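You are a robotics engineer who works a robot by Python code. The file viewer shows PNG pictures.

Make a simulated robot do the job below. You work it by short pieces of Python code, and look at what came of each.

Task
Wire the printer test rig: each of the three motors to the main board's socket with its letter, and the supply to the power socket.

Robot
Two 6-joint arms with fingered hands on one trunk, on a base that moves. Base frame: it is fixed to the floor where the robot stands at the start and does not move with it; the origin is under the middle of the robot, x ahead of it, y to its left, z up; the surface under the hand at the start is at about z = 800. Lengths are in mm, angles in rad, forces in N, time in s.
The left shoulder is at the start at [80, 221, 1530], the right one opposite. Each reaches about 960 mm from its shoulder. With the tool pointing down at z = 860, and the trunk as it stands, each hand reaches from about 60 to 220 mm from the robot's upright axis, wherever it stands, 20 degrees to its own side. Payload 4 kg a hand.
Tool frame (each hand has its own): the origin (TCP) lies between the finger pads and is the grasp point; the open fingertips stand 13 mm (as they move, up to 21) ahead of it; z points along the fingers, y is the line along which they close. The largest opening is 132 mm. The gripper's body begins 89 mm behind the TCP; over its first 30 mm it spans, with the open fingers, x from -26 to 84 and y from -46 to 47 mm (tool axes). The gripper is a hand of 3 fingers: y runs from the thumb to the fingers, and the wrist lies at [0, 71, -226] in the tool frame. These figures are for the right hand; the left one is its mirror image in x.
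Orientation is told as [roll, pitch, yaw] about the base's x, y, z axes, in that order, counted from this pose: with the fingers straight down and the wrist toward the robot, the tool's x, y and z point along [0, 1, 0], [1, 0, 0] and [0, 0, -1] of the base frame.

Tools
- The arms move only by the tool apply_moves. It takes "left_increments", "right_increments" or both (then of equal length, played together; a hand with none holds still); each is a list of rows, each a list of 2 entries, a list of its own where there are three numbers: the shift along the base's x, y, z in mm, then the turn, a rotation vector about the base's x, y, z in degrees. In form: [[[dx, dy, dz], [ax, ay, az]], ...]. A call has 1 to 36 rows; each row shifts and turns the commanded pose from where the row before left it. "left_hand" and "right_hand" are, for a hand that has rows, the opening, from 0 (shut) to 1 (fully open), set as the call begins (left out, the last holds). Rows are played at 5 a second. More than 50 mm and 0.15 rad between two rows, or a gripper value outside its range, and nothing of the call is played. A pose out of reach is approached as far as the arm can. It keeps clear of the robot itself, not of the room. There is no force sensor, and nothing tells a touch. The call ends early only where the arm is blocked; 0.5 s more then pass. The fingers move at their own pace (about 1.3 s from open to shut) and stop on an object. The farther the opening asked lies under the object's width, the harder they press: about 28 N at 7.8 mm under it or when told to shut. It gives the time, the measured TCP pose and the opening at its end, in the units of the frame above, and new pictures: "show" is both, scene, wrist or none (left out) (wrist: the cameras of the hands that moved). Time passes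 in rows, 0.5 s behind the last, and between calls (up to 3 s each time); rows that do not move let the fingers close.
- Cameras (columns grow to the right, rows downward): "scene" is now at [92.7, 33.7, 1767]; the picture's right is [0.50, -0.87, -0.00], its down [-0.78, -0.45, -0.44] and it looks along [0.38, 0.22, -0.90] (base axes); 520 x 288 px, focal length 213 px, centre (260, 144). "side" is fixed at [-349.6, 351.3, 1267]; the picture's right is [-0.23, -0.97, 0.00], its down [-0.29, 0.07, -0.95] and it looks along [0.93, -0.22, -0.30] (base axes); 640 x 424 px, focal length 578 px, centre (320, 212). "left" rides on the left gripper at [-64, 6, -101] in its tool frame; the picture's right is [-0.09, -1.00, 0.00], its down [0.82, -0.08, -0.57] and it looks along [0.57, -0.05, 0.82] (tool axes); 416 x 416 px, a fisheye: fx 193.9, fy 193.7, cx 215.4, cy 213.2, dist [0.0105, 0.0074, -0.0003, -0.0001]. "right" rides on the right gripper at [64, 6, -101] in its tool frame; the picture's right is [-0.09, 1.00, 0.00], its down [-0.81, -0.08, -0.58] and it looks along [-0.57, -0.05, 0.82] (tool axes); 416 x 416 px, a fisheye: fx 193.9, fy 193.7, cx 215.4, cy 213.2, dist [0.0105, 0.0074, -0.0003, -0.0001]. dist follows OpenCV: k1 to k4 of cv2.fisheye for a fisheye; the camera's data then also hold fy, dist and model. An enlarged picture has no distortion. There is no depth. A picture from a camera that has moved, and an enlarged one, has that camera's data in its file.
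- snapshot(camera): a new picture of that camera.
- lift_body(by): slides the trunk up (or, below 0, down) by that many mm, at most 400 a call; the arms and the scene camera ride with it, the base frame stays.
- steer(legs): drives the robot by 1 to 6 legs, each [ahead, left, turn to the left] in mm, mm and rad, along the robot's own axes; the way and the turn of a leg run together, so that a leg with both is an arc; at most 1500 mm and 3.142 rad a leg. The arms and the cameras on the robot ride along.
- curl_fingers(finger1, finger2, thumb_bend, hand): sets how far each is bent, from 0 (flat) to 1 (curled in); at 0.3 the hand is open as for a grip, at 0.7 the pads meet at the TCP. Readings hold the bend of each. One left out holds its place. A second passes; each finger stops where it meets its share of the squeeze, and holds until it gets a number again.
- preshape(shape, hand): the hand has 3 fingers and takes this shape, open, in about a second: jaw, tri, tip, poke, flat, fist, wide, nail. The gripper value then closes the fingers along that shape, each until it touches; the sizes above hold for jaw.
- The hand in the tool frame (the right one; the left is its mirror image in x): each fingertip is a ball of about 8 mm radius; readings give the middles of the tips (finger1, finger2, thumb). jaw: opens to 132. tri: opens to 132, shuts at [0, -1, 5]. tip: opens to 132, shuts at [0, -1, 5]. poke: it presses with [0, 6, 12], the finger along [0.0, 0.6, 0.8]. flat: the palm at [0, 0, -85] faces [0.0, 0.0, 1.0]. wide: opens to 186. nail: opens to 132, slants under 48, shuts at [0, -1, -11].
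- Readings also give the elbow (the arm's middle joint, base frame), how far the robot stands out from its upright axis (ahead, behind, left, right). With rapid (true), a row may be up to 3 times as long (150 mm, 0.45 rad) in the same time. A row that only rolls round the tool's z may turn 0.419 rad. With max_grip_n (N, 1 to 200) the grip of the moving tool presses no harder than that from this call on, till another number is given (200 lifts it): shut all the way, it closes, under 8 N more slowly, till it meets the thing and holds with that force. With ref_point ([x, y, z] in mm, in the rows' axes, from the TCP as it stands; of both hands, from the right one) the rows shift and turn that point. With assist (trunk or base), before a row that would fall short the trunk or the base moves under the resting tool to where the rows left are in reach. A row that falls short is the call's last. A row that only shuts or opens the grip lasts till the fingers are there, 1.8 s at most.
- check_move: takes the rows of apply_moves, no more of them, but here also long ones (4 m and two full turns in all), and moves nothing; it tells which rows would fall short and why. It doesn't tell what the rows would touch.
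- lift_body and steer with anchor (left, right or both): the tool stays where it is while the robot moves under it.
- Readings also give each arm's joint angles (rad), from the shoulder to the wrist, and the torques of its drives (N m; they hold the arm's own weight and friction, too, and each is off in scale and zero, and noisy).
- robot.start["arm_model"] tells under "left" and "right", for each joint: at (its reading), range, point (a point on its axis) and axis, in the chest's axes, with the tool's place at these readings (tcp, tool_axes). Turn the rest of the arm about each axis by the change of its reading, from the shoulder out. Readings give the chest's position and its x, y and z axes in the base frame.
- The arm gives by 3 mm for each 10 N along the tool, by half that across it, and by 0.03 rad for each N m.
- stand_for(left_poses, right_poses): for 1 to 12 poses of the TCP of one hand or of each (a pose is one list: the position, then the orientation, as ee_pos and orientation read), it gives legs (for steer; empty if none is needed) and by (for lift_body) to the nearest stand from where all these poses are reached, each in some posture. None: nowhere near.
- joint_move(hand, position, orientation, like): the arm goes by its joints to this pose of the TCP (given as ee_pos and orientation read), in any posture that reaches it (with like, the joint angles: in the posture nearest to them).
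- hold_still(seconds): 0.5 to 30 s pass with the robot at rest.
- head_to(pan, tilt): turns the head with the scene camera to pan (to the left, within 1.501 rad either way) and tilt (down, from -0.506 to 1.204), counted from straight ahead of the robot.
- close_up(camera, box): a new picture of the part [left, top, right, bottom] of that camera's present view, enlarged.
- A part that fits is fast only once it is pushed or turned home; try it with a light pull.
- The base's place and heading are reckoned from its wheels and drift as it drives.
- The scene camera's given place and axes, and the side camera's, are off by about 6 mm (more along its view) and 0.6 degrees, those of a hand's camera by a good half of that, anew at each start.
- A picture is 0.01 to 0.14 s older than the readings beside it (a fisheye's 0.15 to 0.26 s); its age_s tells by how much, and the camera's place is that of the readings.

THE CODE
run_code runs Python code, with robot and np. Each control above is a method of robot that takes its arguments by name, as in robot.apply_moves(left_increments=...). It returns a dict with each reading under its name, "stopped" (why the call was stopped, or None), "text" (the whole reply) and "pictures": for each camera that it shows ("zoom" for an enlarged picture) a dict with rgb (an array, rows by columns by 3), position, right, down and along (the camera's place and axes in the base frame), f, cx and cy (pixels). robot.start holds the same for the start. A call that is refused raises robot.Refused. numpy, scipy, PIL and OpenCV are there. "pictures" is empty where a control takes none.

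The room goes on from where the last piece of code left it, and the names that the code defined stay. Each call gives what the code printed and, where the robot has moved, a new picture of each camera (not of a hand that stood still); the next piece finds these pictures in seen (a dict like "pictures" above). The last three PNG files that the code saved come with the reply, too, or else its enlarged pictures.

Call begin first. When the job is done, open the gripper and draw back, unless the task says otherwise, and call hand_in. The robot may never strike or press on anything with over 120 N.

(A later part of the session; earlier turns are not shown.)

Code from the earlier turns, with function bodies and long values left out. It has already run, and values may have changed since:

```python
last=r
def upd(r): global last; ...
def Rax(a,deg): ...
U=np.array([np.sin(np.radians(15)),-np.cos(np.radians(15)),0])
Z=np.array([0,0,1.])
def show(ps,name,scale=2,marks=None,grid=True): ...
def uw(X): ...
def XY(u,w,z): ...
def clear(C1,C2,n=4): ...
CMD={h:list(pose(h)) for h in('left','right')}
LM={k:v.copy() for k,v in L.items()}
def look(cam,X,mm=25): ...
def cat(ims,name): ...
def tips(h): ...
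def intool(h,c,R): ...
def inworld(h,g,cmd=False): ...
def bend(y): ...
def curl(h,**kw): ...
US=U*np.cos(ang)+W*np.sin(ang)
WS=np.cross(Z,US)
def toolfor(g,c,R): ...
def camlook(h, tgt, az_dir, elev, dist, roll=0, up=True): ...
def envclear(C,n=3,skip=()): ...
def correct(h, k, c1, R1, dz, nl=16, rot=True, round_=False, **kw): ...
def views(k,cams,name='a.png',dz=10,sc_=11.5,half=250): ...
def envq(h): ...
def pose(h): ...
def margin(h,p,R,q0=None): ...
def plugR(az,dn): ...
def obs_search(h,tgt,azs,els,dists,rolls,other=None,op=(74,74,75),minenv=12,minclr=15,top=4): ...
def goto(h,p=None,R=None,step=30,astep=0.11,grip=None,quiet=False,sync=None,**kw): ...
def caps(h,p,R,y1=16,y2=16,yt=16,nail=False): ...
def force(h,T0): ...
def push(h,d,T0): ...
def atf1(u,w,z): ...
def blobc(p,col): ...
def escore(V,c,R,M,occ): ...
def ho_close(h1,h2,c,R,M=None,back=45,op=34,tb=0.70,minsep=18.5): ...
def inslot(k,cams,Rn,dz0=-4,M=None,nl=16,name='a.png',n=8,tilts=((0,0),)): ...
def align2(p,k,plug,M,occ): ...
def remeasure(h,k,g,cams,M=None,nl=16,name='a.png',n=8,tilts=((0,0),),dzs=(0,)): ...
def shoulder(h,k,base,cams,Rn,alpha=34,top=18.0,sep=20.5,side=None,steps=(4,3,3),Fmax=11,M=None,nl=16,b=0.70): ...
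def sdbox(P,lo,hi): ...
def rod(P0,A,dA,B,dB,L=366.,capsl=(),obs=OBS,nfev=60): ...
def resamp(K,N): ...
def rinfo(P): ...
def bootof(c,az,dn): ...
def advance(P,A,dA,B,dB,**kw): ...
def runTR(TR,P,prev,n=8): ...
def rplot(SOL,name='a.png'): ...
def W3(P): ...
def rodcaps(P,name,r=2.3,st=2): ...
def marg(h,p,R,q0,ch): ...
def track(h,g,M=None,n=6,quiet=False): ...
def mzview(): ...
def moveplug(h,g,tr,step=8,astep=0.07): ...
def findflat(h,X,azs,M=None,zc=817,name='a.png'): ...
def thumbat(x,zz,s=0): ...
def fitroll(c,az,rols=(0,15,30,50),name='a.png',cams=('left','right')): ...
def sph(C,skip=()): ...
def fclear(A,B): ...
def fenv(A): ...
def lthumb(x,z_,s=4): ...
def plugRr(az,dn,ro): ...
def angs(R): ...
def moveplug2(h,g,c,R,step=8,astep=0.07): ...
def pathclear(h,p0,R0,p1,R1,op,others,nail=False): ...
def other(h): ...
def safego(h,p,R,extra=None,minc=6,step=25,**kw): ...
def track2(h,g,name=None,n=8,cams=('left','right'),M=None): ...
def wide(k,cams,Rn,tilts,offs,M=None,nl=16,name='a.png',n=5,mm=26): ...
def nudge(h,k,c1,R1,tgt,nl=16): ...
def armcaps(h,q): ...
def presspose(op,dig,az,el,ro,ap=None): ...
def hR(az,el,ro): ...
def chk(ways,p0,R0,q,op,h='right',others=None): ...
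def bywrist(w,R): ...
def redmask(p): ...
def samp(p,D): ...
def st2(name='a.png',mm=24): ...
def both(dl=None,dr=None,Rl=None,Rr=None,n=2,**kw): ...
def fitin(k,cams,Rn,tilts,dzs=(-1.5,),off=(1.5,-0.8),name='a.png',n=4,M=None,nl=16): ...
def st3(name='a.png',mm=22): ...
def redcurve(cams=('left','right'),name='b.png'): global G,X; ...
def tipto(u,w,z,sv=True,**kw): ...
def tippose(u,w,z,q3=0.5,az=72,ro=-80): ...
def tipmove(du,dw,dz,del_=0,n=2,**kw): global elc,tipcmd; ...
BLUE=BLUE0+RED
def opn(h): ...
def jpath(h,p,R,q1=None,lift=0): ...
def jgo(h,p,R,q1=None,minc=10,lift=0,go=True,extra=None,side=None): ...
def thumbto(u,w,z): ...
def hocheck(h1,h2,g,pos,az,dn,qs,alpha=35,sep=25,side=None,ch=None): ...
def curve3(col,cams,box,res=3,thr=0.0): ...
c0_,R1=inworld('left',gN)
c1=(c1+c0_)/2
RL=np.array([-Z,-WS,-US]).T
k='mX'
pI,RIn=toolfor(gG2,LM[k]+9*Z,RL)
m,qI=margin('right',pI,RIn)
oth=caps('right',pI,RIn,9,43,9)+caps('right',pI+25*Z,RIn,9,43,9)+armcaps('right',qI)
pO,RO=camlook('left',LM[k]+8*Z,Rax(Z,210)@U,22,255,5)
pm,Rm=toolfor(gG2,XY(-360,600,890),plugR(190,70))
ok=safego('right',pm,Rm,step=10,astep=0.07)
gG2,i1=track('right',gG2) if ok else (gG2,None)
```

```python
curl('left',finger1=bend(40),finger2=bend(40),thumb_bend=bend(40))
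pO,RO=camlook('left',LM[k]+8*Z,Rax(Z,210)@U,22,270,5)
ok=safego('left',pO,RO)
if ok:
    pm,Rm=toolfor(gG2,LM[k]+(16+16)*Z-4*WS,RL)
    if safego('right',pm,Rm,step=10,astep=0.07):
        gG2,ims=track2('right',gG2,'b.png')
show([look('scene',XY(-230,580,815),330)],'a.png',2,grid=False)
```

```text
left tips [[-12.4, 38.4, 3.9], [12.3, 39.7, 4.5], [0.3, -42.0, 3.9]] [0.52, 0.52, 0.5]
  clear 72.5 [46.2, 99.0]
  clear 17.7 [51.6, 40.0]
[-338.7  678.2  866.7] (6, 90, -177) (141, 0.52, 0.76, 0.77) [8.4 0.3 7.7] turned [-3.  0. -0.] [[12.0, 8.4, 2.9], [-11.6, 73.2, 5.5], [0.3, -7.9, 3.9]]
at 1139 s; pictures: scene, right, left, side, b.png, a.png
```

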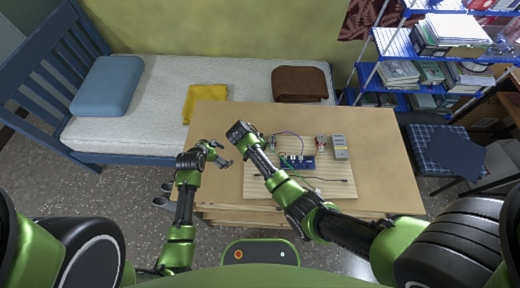

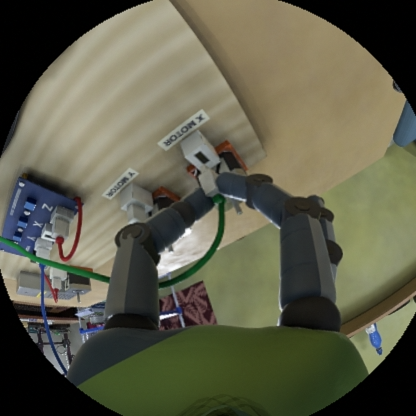

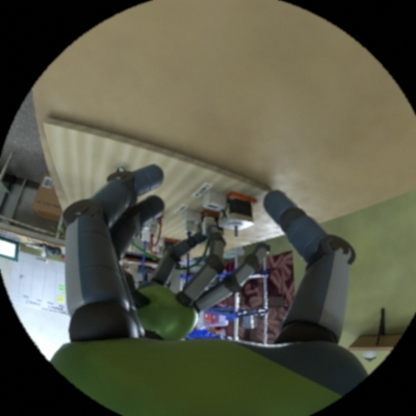

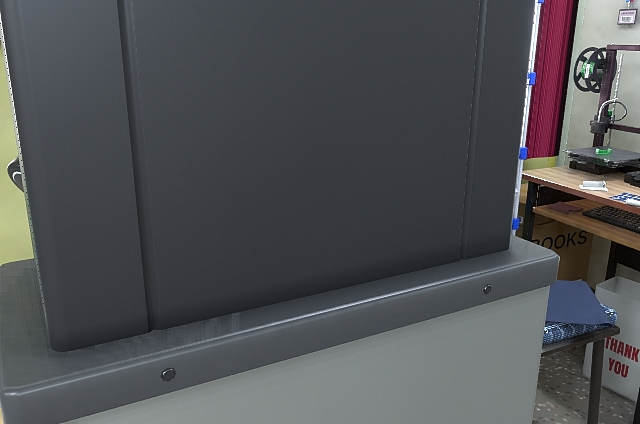

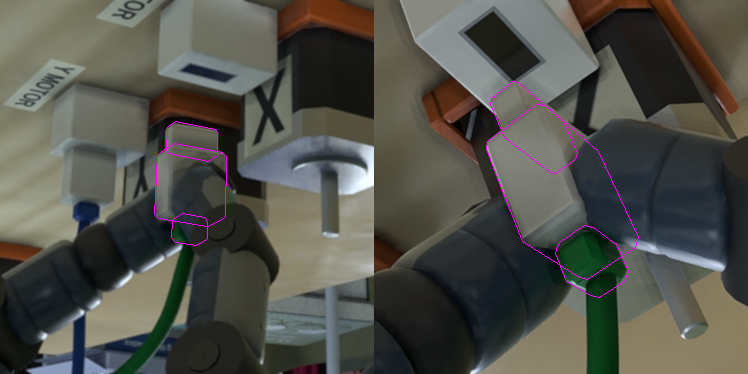

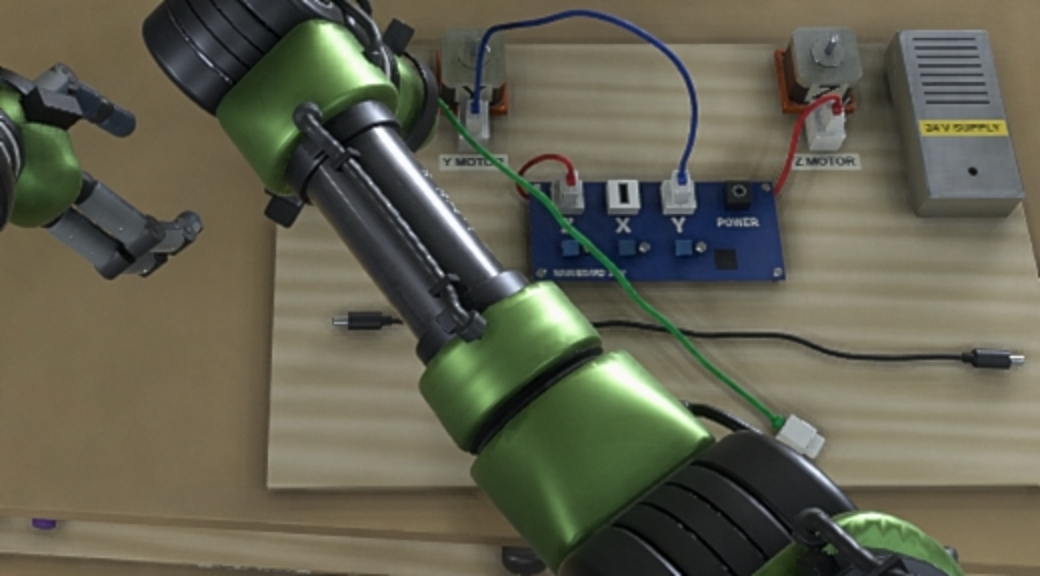

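```python
pO,RO=camlook('left',LM[k]+8*Z,Rax(Z,205)@U,20,225,5);safego('left',pO,RO,minc=15)
c1,R1=inworld('right',gG2);correct('right',k,c1,R1,5,step=5)
c1,R1=remeasure('right',k,gG2,['left','right']);gG2=intool('right',c1,R1)
```

```text
clear 51.5 [39.5, 99.0]
   align left 52 shift [-0.01  0.01 -0.  ] bias 0.47 med 0.51
   align right 34 shift [0.01 0.01 0.01] bias 0.02 med 0.29
mX tip du -0.32 dw -0.79 dz 4.33 | tilt u -0.5 w -0.3 yaw 1.6 (153, 0.51, 0.8, 0.78) in tool [8.7 1.1 8.4]
  tips [array([-5.5,  1.7,  7.9]), array([-32. , -47.1,  48.8]), array([ -4.8,   0.5, -12.2])] [[12.0, 8.4, 2.9], [-11.6, 73.2, 5.5], [0.3, -7.9, 3.9]]
at 1142 s; pictures: scene, right, left, side, a.png
```

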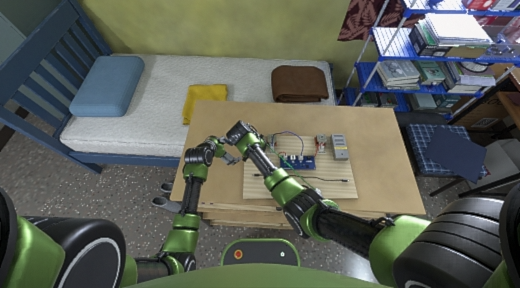

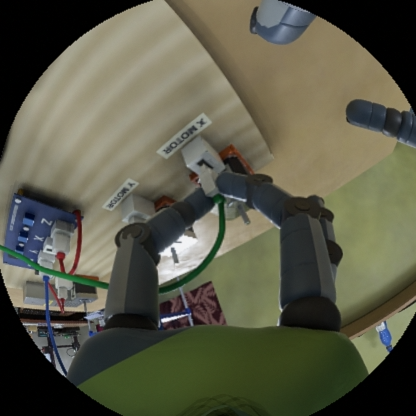

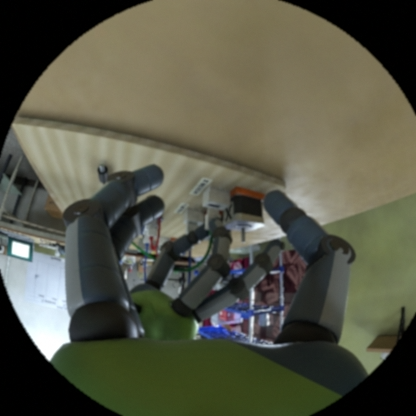

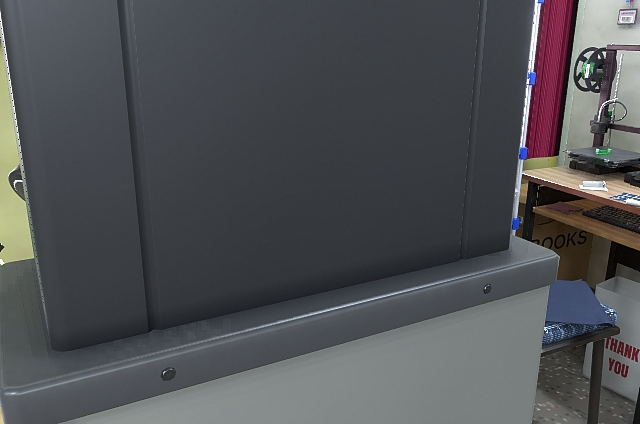

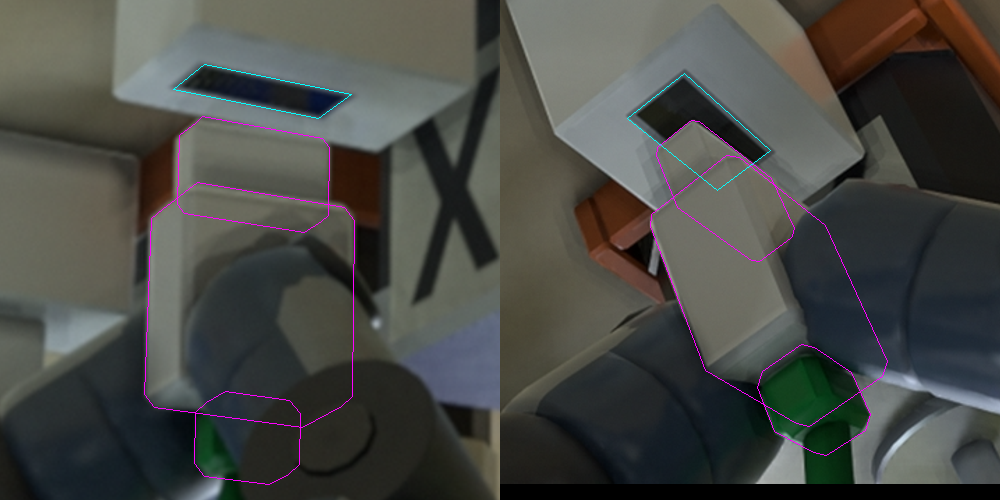

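```python
nudge('right',k,c1,R1,(0,0,1.6))
c1,R1=remeasure('right',k,gG2,['left','right']);gG2=intool('right',c1,R1)
```

```text
align left 28 shift [-0.    0.01 -0.  ] bias -0.04 med 0.24
   align right 28 shift [-0.  0.  0.] bias 1.63 med 0.13
mX tip du 0.48 dw 0.62 dz 1.27 | tilt u -0.5 w -0.3 yaw 0.4 (149, 0.54, 0.79, 0.76) in tool [8.  0.9 8. ]
  tips [array([-4.9,  2.2,  8.3]), array([-31.6, -45.7,  50.2]), array([ -4.2,   0.5, -11.7])] [[12.0, 8.4, 2.9], [-11.6, 73.2, 5.5], [0.3, -7.9, 3.9]]
at 1143 s; pictures: scene, side, a.png
```

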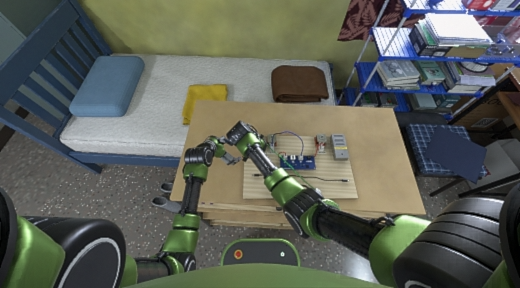

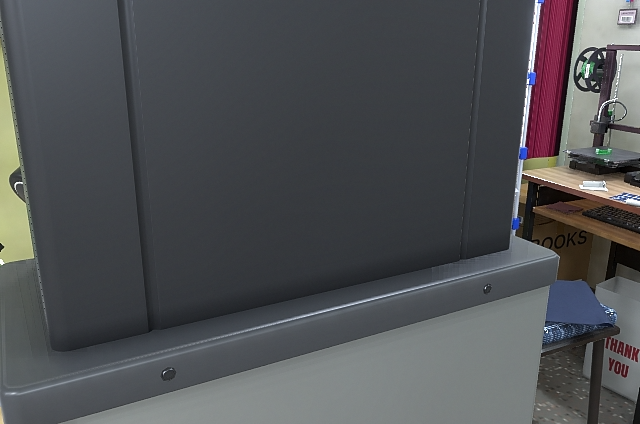

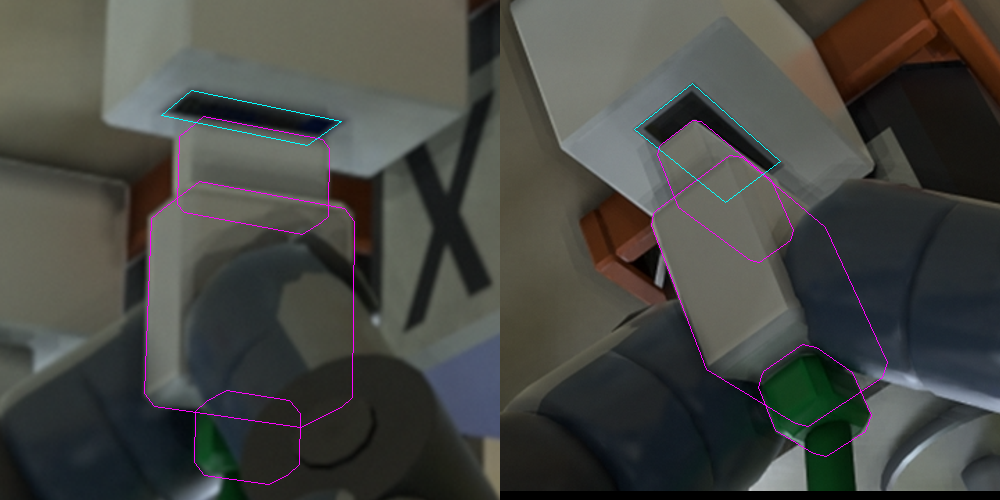

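```python
goto('right',CMD['right'][0]-0.4*US-0.4*WS,quiet=True,sync=False)
T0=envq('right');push('right',3,T0);views(k,['left','right'],'b.png')
if force('right',T0)<5:
    push('right',3,T0);views(k,['left','right'],'a.png')
```

```text
push 3 z 857.4 lag [ 1.2 -0.7 -0. ] F 0.6 [12.0, 8.4, 2.9] [0.3, -7.9, 3.9]
  push 3 z 853.1 lag [-1.   1.2 -1.4] F 0.5 [11.6, 8.0, 0.6] [0.2, -9.9, 3.3]
at 1147 s; pictures: scene, right, side, b.png, a.png
```

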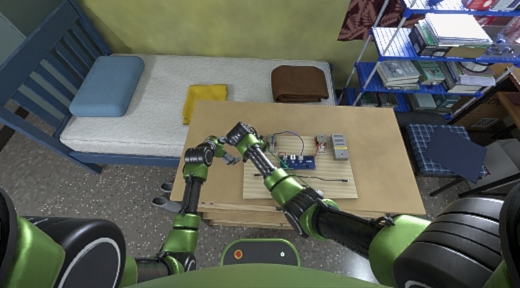

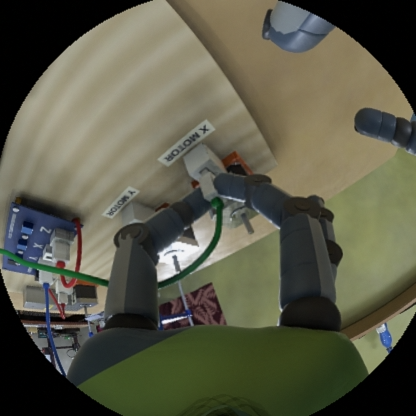

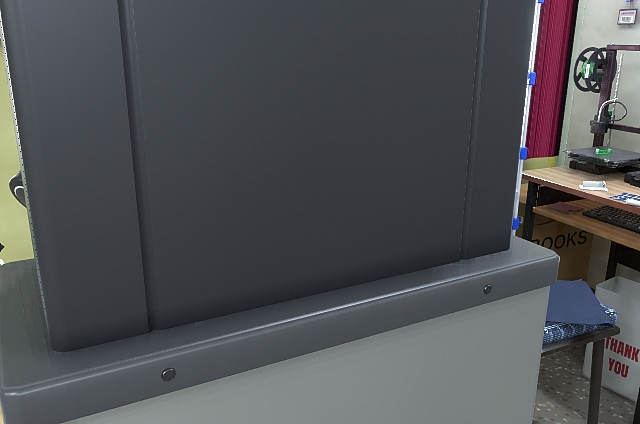

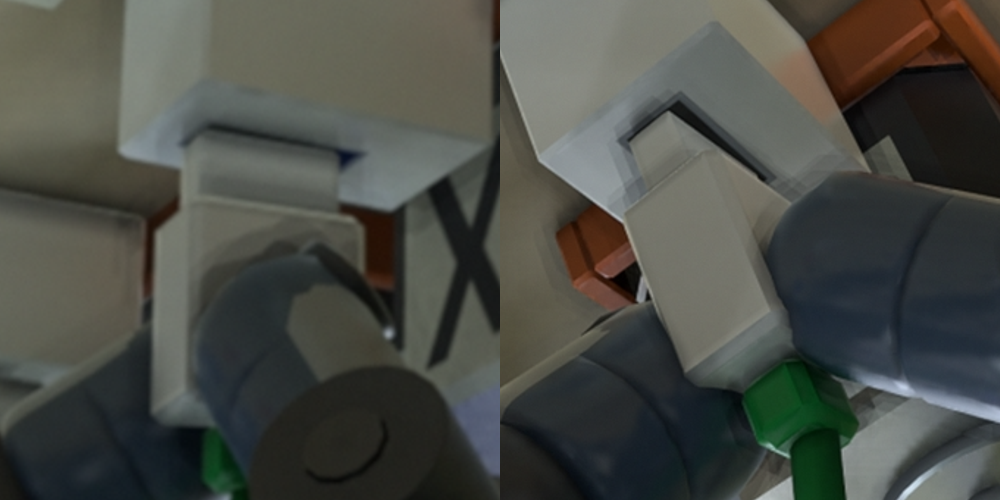

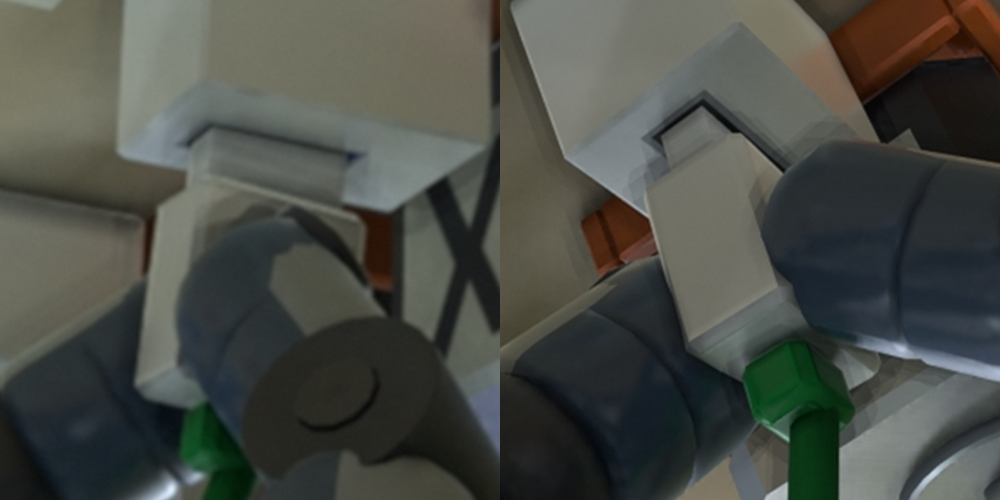

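```python
goto('right',CMD['right'][0]+1.2*WS,quiet=True,sync=False,settle=False)
push('right',3,T0);views(k,['left','right'],'b.png')
```

```text
right at uw [-332.9  685.6  854.8] err [-0.7 -0.3  3.3] [0.1 0.  0.1] q [-0.61  0.36  0.    1.16 -0.5  -1.74 -0.28]
  push 3 z 854.8 lag [-0.7 -0.3  3.3] F 2.2 [11.8, 8.9, 2.0] [-0.2, -7.5, 3.2]
at 1149 s; pictures: scene, side, b.png
```

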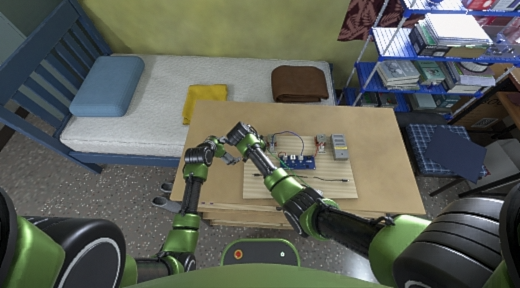

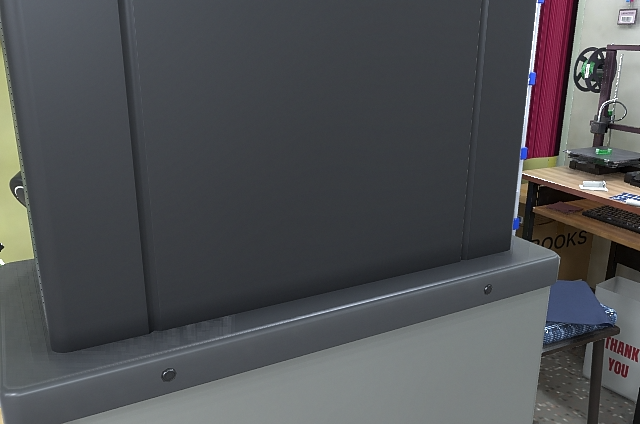

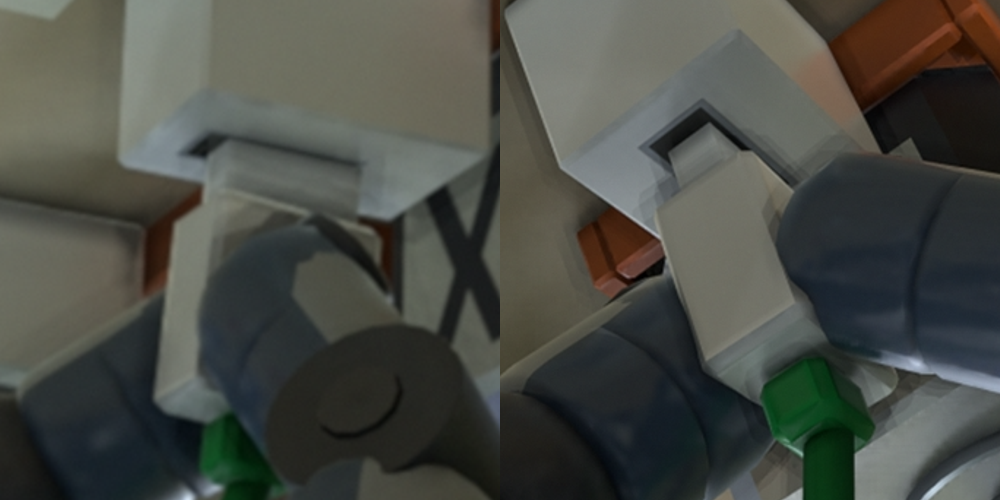

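```python
c1,R1=remeasure('right',k,gG2,['left','right'],tilts=((0,0),(0,5),(4,5),(-4,5)),dzs=(0,2))
print((envq('right')-T0).round(2),last['chest position'])
```

```text
align: slot hidden
   align: slot hidden
mX tip du 0.48 dw 3.64 dz -1.51 | tilt u 0.5 w 6.1 yaw -2.2 (148, 1.13, 0.55, 0.68) in tool [5.8 0.9 6.4]
  tips [array([-4.1,  3. ,  9.7]), array([-24.9, -45.5,  53.3]), array([ -2.7,   0.2, -10.4])] [[11.8, 8.9, 2.0], [-11.6, 73.2, 5.5], [-0.2, -7.5, 3.2]]
[ 0.71 -1.08 -0.07 -1.02 -0.1   0.42  0.06] [26.4, 330.0, 1464.6]
at 1149 s; pictures: a.png
```

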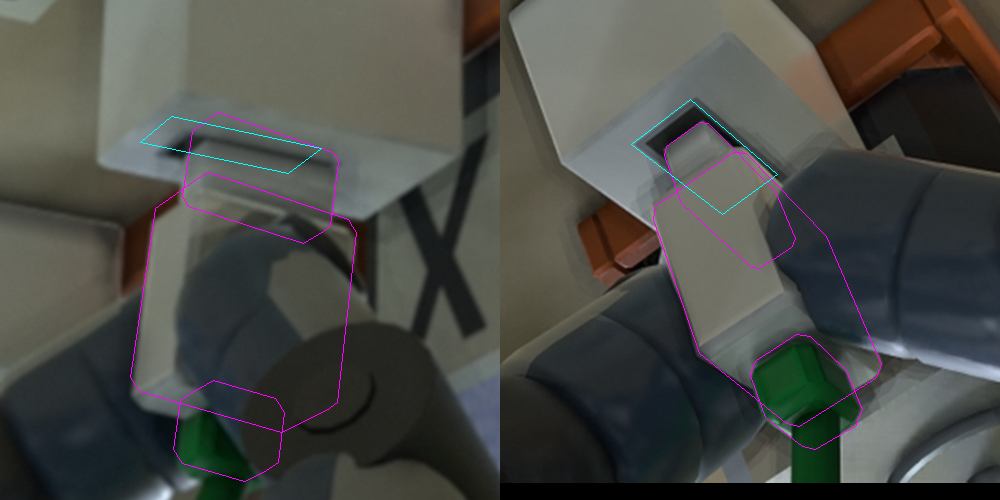

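```python
push('right',-8.5,T0)
c1,R1=remeasure('right',k,intool('right',c1,R1),['left','right'],tilts=((0,0),(0,-4)),dzs=(0,));gG2=intool('right',c1,R1)
```

```text
push -8.5 z 859.3 lag [ 0.   0.3 -0.7] F -0.4 [11.8, 8.9, 2.0] [-0.2, -7.5, 3.2]
   align left 14 shift [-0.01  0.01 -0.  ] bias 0.44 med 0.08
   align right 17 shift [ 0.01 -0.    0.  ] bias 1.4 med 0.12
mX tip du 1.04 dw 3.48 dz 3.99 | tilt u 0.7 w 8.2 yaw -2.9 (154, 0.59, 0.72, 0.75) in tool [6.6 0.8 4.9]
  tips [array([-3.1,  1.7,  9.4]), array([-22.1, -47. ,  53.6]), array([ -1.6,  -1.3, -10.6])] [[11.8, 8.9, 2.0], [-11.6, 73.2, 5.5], [-0.2, -7.5, 3.2]]
at 1151 s; pictures: scene, right, side, a.png
```

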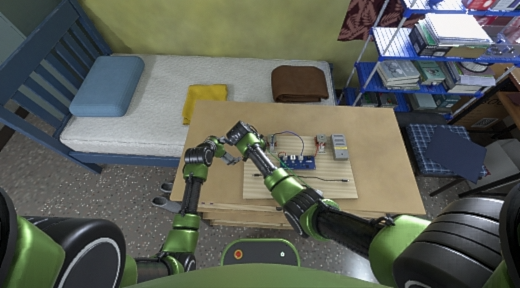

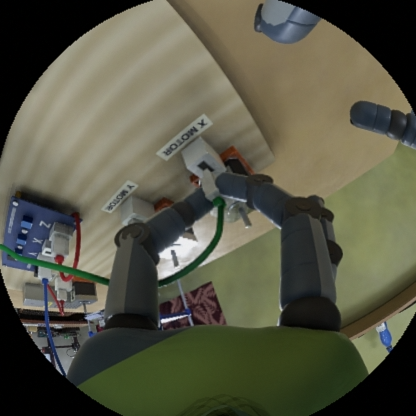

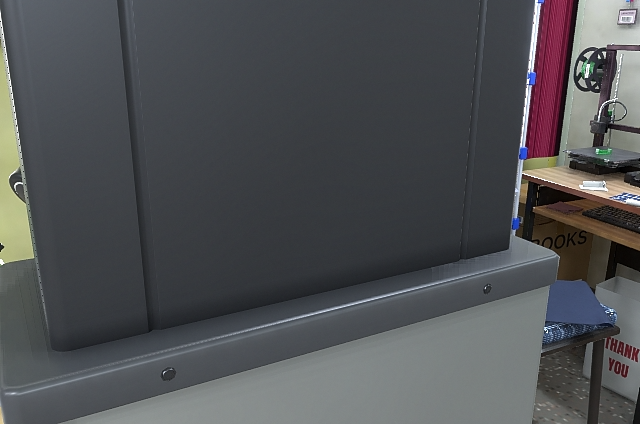

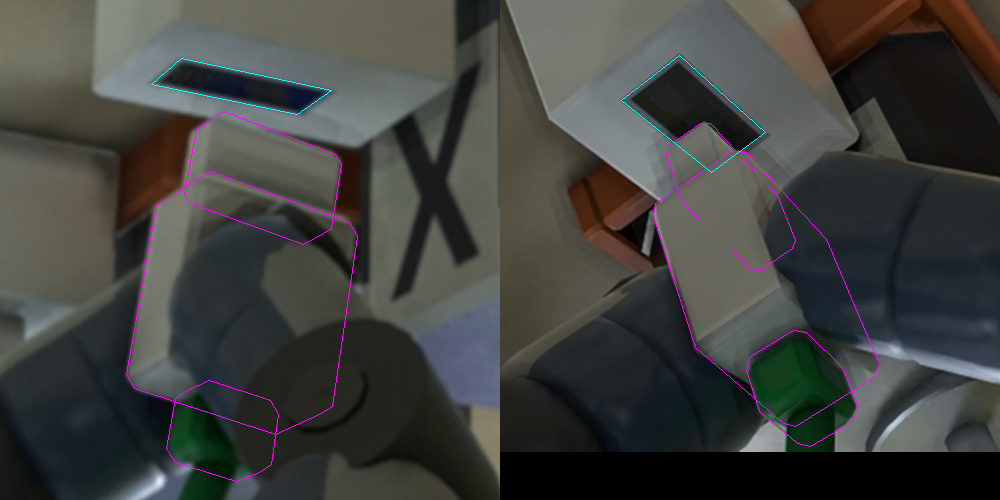

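```python
correct('right',k,c1,R1,4,step=2,astep=0.04,sync=False)
c1,R1=remeasure('right',k,gG2,['left','right'],name='b.png');gG2=intool('right',c1,R1)
nudge('right',k,c1,R1,(0,0,1.8))
c1,R1=remeasure('right',k,gG2,['left','right']);gG2=intool('right',c1,R1)
print(envclear(caps('right',pose('right')[0]-9*Z,pose('right')[1],9,74,9),3))
```

```text
align left 52 shift [ 0.   -0.    0.01] bias 0.53 med 0.46
   align right 32 shift [0. 0. 0.] bias 1.63 med 0.14
mX tip du 0.12 dw -0.85 dz 4.93 | tilt u 0.2 w -0.0 yaw -1.0 (156, 0.55, 0.75, 0.77) in tool [7.3 0.1 5.6]
  tips [array([-4.1,  1.3,  9.6]), array([-23.2, -46.9,  54.5]), array([ -2.6,  -2.1, -10.4])] [[11.8, 8.9, 2.0], [-11.6, 73.2, 5.5], [-0.2, -7.5, 3.2]]
   align left 30 shift [ 0.01 -0.01  0.01] bias -0.17 med 0.19
   align right 23 shift [-0.04  0.   -0.01] bias 0.01 med 0.22
mX tip du -0.27 dw 0.03 dz 1.05 | tilt u 0.2 w -0.2 yaw -1.0 (152, 0.57, 0.79, 0.77) in tool [7.3 1.2 5.2]
  tips [array([-3.5,  1.6,  8.6]), array([-22.8, -46.5,  53.5]), array([ -1.9,  -1.7, -11.4])] [[11.8, 8.9, 2.0], [-11.6, 73.2, 5.5], [-0.2, -7.5, 3.2]]
[(0.5, 'f12', 'mXso'), (0.9, 't2', 'mXso'), (8.0, 't2', 'mX')]
at 1154 s; pictures: scene, right, side, b.png, a.png
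```

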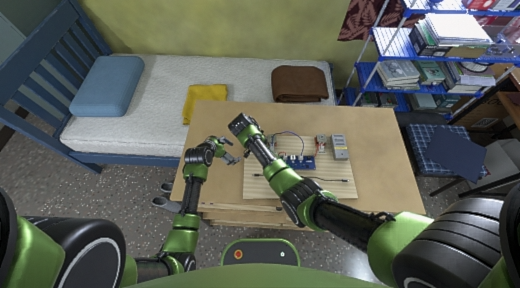

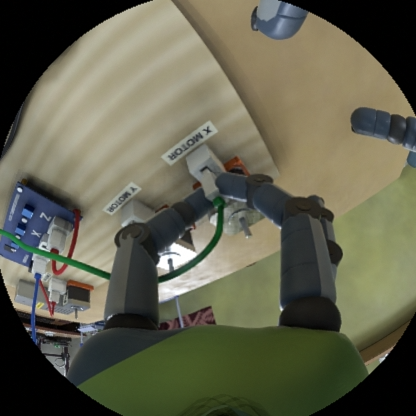

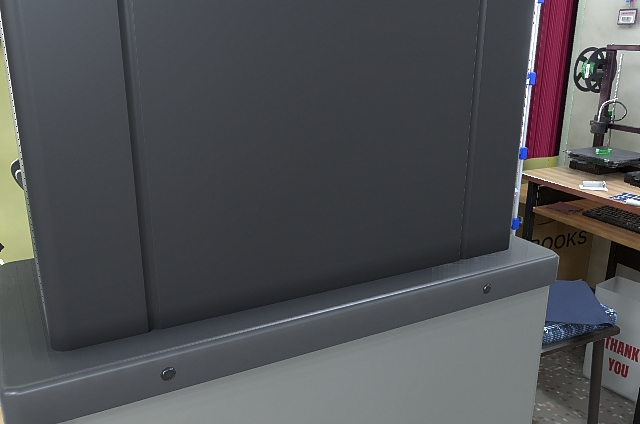

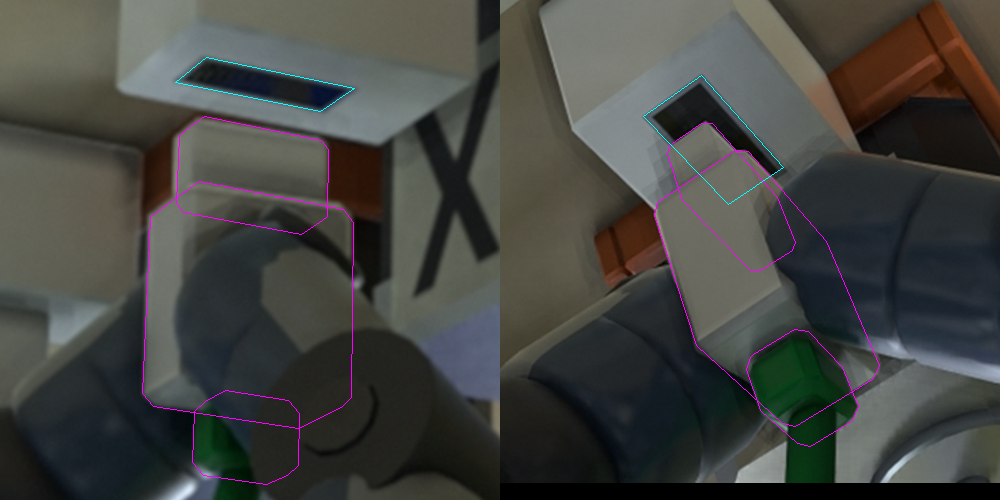

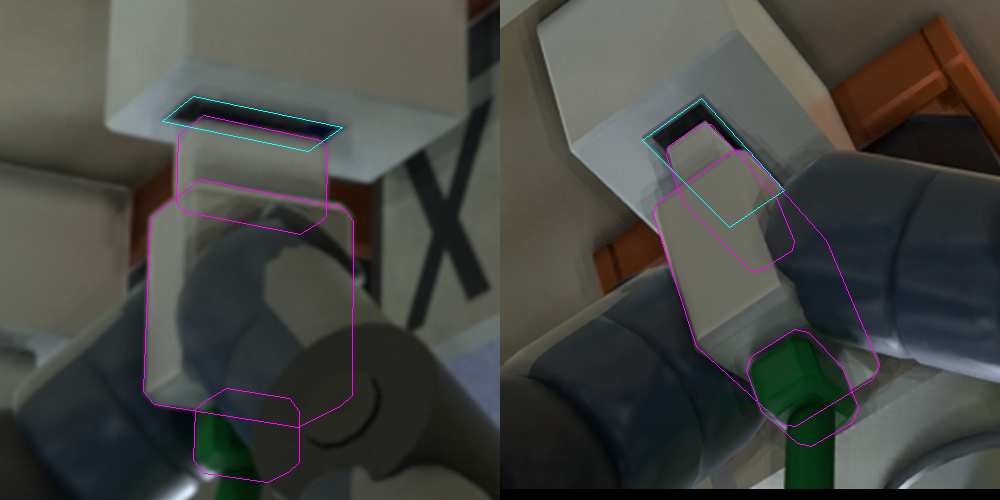

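```python
T0=envq('right');push('right',2.5,T0);views(k,['left','right'],'b.png')
push('right',2.5,T0);views(k,['left','right'],'a.png');print((envq('right')-T0).round(2))
```

```text
push 2.5 z 854.9 lag [ 0.4 -0.1  0.8] F 1.1 [11.8, 8.9, 2.0] [-0.2, -7.5, 3.2]
  push 2.5 z 853.1 lag [2.4 1.  1.5] F 2.8 [11.8, 8.9, 2.0] [0.1, -6.8, 2.6]
[ 0.1  -1.41  0.42 -1.24  0.29 -0.01 -0.09]
at 1157 s; pictures: scene, right, side, b.png, a.png
```

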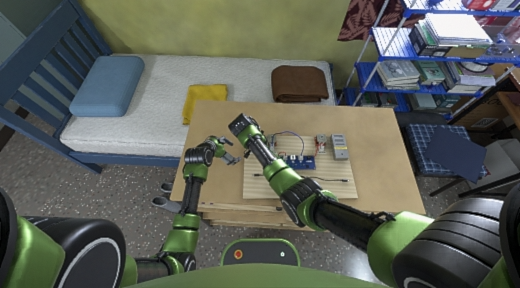

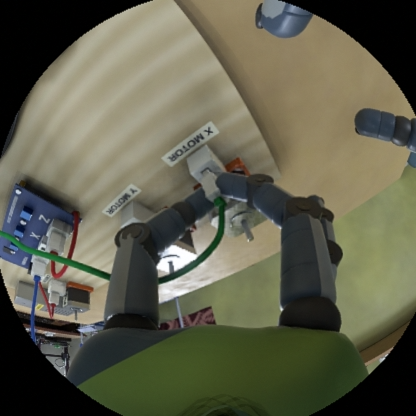

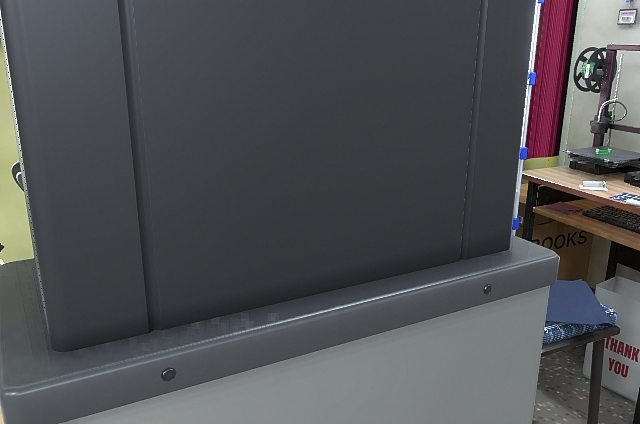

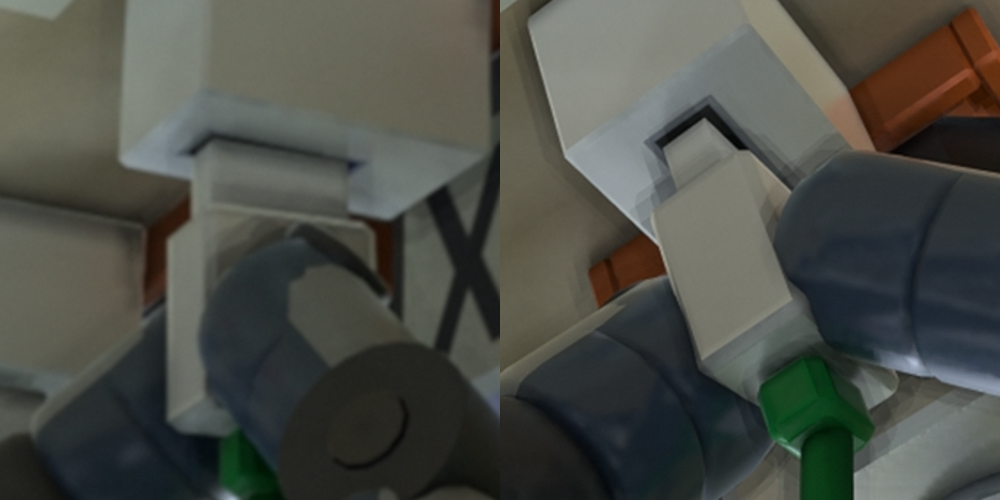

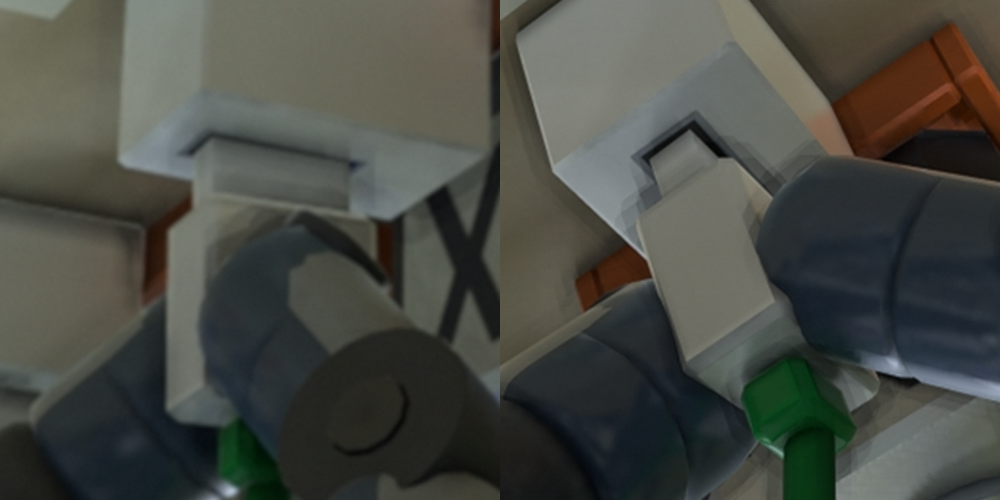

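```python
push('right',2.5,T0);views(k,['left','right'],'b.png');print((envq('right')-T0).round(2))
```

```text
push 2.5 z 850.0 lag [-0.  -1.2  0.9] F 2.8 [11.9, 7.4, 0.8] [0.0, -10.6, 2.9]
[ 1.23 -1.47 -0.02 -1.05 -0.28 -0.26  0.07]
at 1159 s; pictures: scene, right, side, b.png
```

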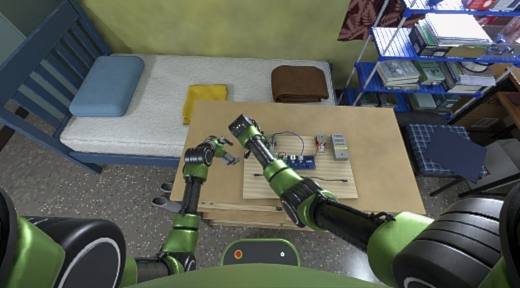

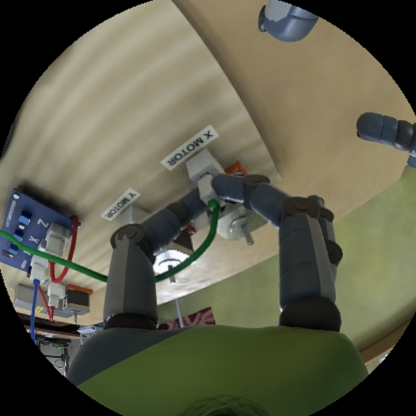

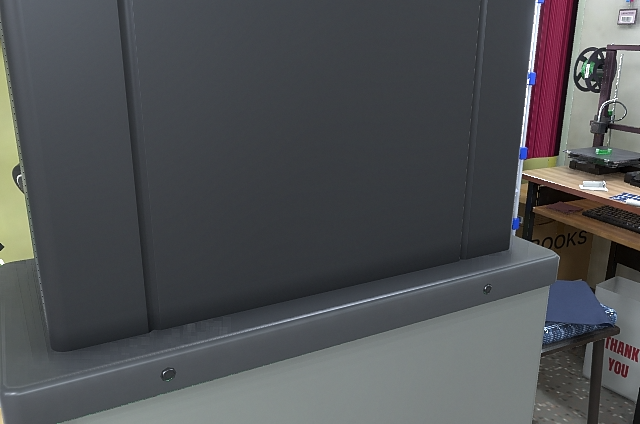

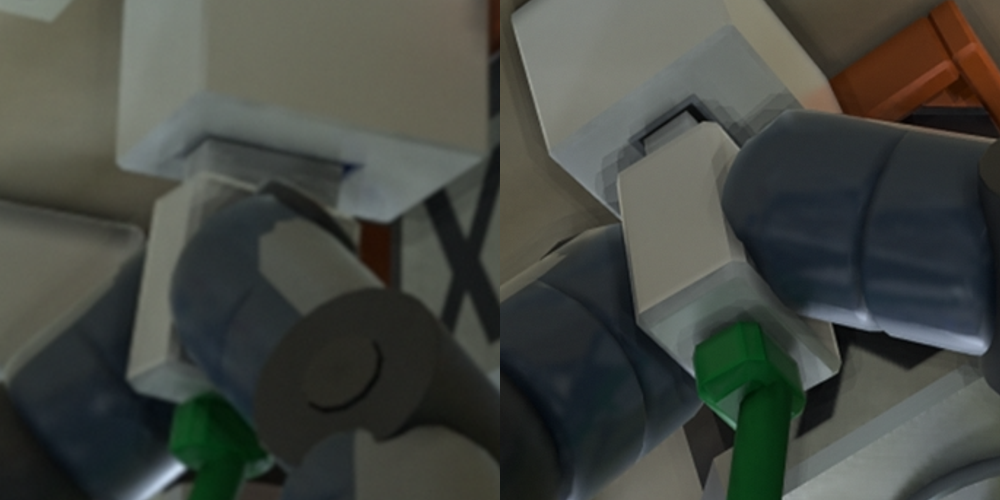

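```python
b=LM[k]
c1,R1=fitin(k,['left','right'],RL,[(0,8),(-6,8),(6,8),(0,12)],dzs=(-3,),off=(0,0.5))
print('tips',[(R1.T@(x-c1)).round(1) for x in tips('right')],[uw(x-b).round(1) for x in tips('right')])
```

```text
tip du 1.13 dw 0.57 dz -3.32 | tilt u -3.0 w 7.7 yaw -0.5 (134, 0.5, 0.76, 0.63)
tip du 0.91 dw 0.44 dz -2.97 | tilt u -3.0 w 8.5 yaw 0.7 (127, 0.55, 0.75, 0.63)
tip du 0.47 dw 1.30 dz -3.47 | tilt u -3.3 w 6.8 yaw 17.7 (130, 0.91, 0.58, 0.52)
tips [array([-2. ,  1.8, 10.4]), array([-11.1, -49.8,  56.8]), array([  0. ,  -0.5, -11.1])] [array([-8.3, -3.6, 14.8]), array([-53.7,  46.4,  33.2]), array([13. , -1.1, 12. ])]
at 1159 s; pictures: a.png
```

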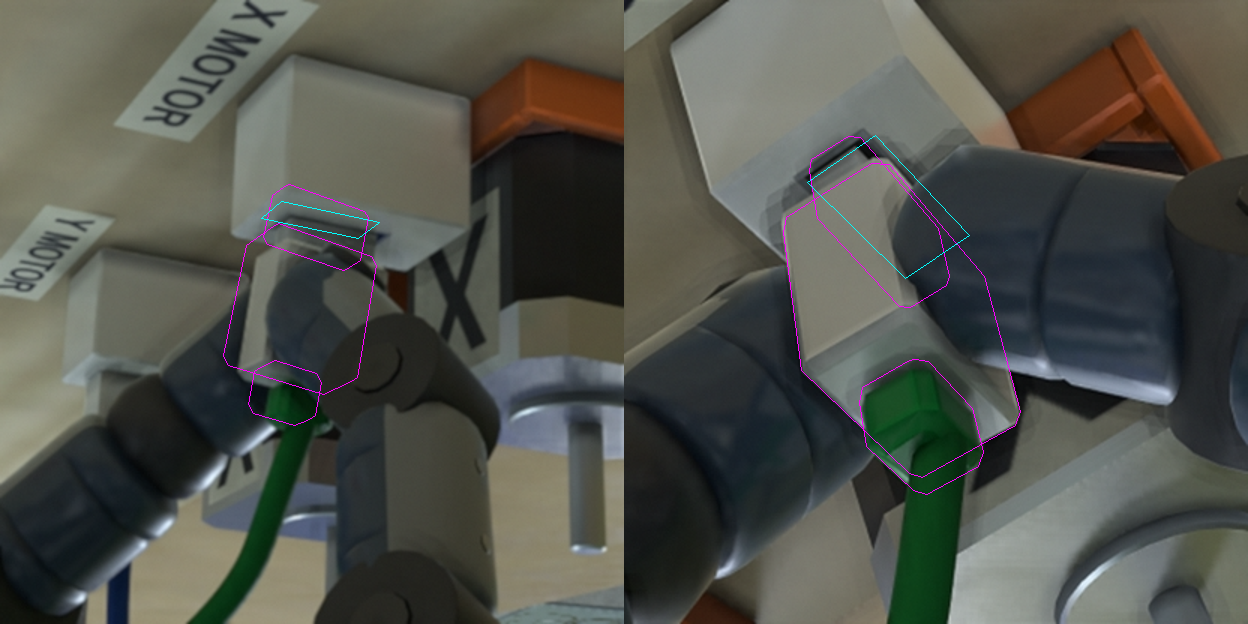

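```python
goto('right',CMD['right'][0]+2.0*WS-0.7*US-0.7*Z,step=1,quiet=True,sync=False);views(k,['left','right'],'b.png')
push('right',2,T0);views(k,['left','right'],'a.png');print((envq('right')-T0).round(2),[uw(x-b).round(1) for x in tips('right')])
```

```text
push 2 z 849.3 lag [-0.  -0.   2.9] F 1.5 [12.3, 8.1, 1.0] [0.7, -8.7, 2.4]
[ 1.12 -0.52  0.16 -1.07 -0.14  0.6   0.21] [array([-9.8, -0.4, 14. ]), array([-54.5,  49.6,  32.5]), array([10.4,  2.2, 12. ])]
at 1162 s; pictures: scene, side, b.png, a.png
```

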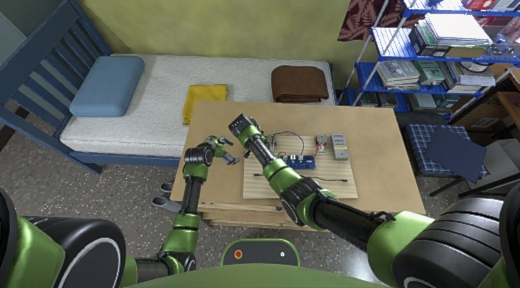

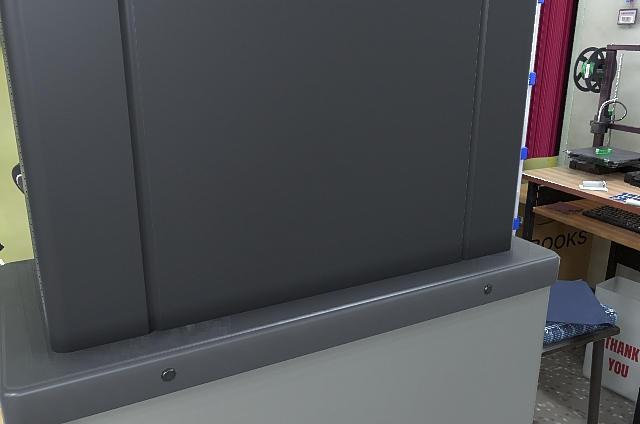

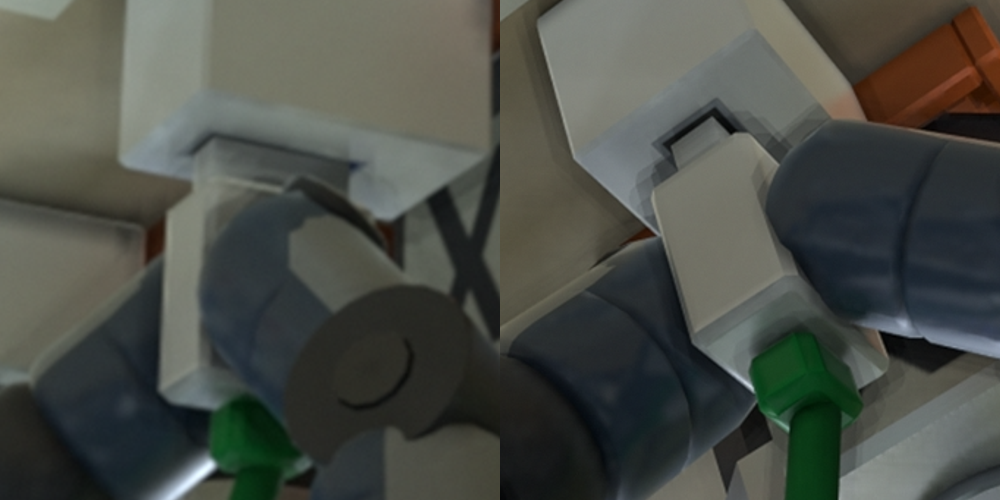

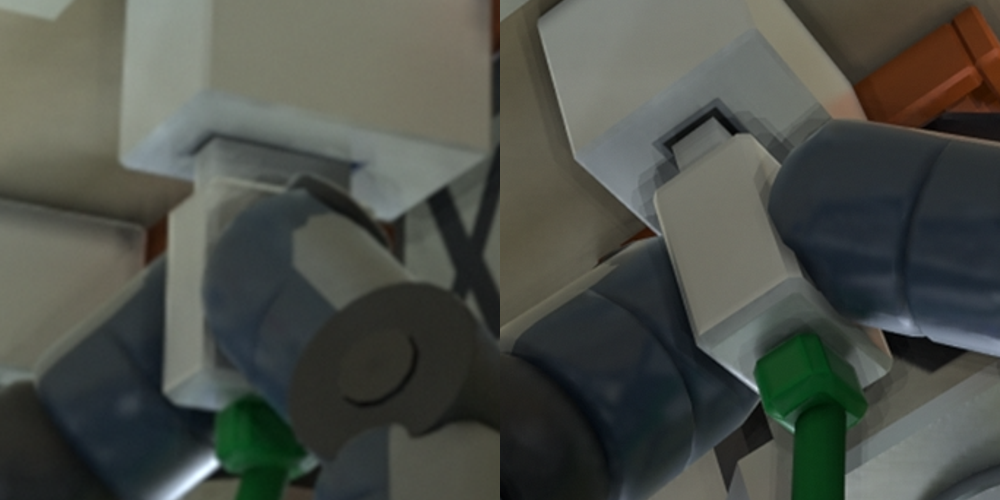

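```python
push('right',2.5,T0);views(k,['left','right'],'a.png');print((envq('right')-T0).round(2),[uw(x-b).round(1) for x in tips('right')])
```

```text
right at uw [-333.   689.2  848.4] err [0.9 0.4 4.5] [0.1 0.1 0. ] q [-0.57  0.44  0.    1.05 -0.45 -1.77 -0.41]
  push 2.5 z 848.4 lag [0.9 0.4 4.5] F 4.6 [12.3, 8.1, 1.0] [0.7, -8.7, 2.4]
[ 1.05 -2.2   0.21 -2.13  0.    0.85  0.19] [array([-8.9,  0.1, 13.1]), array([-53.5,  50.1,  31.5]), array([11.4,  2.6, 11.1])]
at 1163 s; pictures: scene, side, a.png
```

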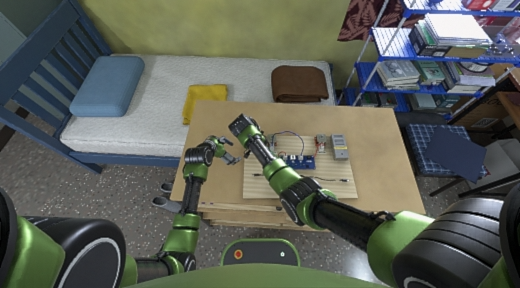

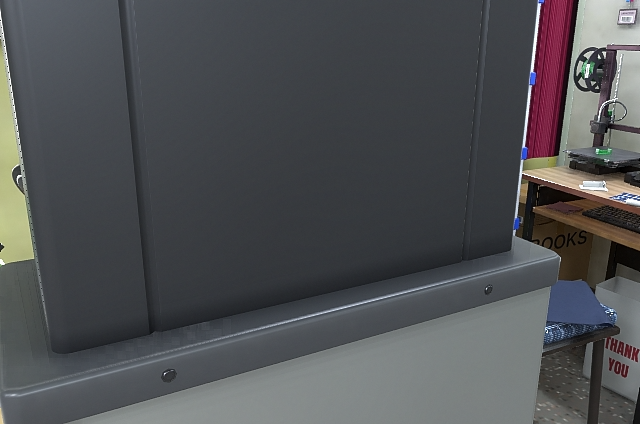

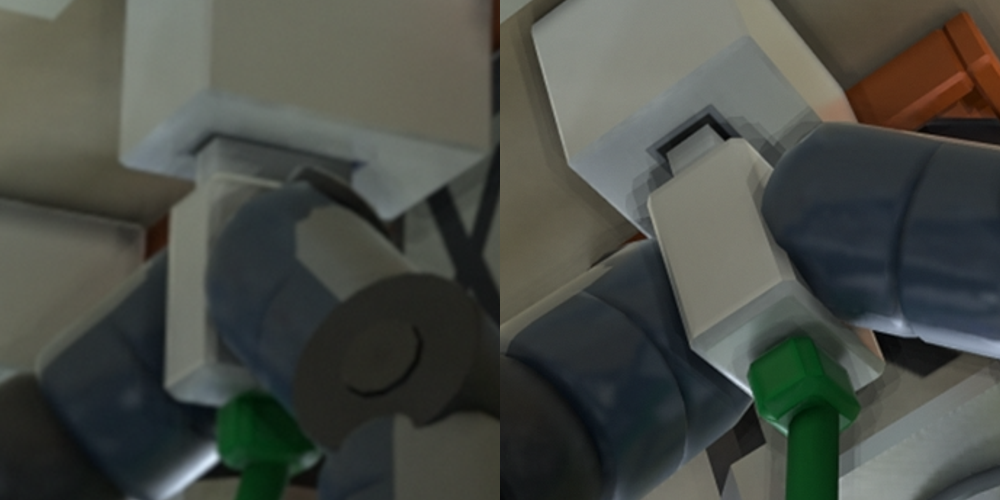

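```python
goto('right',CMD['right'][0]-0.9*WS-1.5*Z,step=1,quiet=True,sync=False)
views(k,['left','right'],'a.png');print((envq('right')-T0).round(2),[uw(x-b).round(1) for x in tips('right')],last['right_fingertips'])
```

```text
[ 2.7  -4.88  0.23 -2.78 -0.64 -0.97  0.13] [array([-5.2, -3.7, 10.6]), array([-54.7,  49.1,  28.7]), array([15.5, -0.1,  5.5])] [[12.0, 2.7, -1.1], [-11.6, 73.2, 5.5], [0.2, -14.8, 3.5]]
at 1165 s; pictures: scene, right, side, a.png
```

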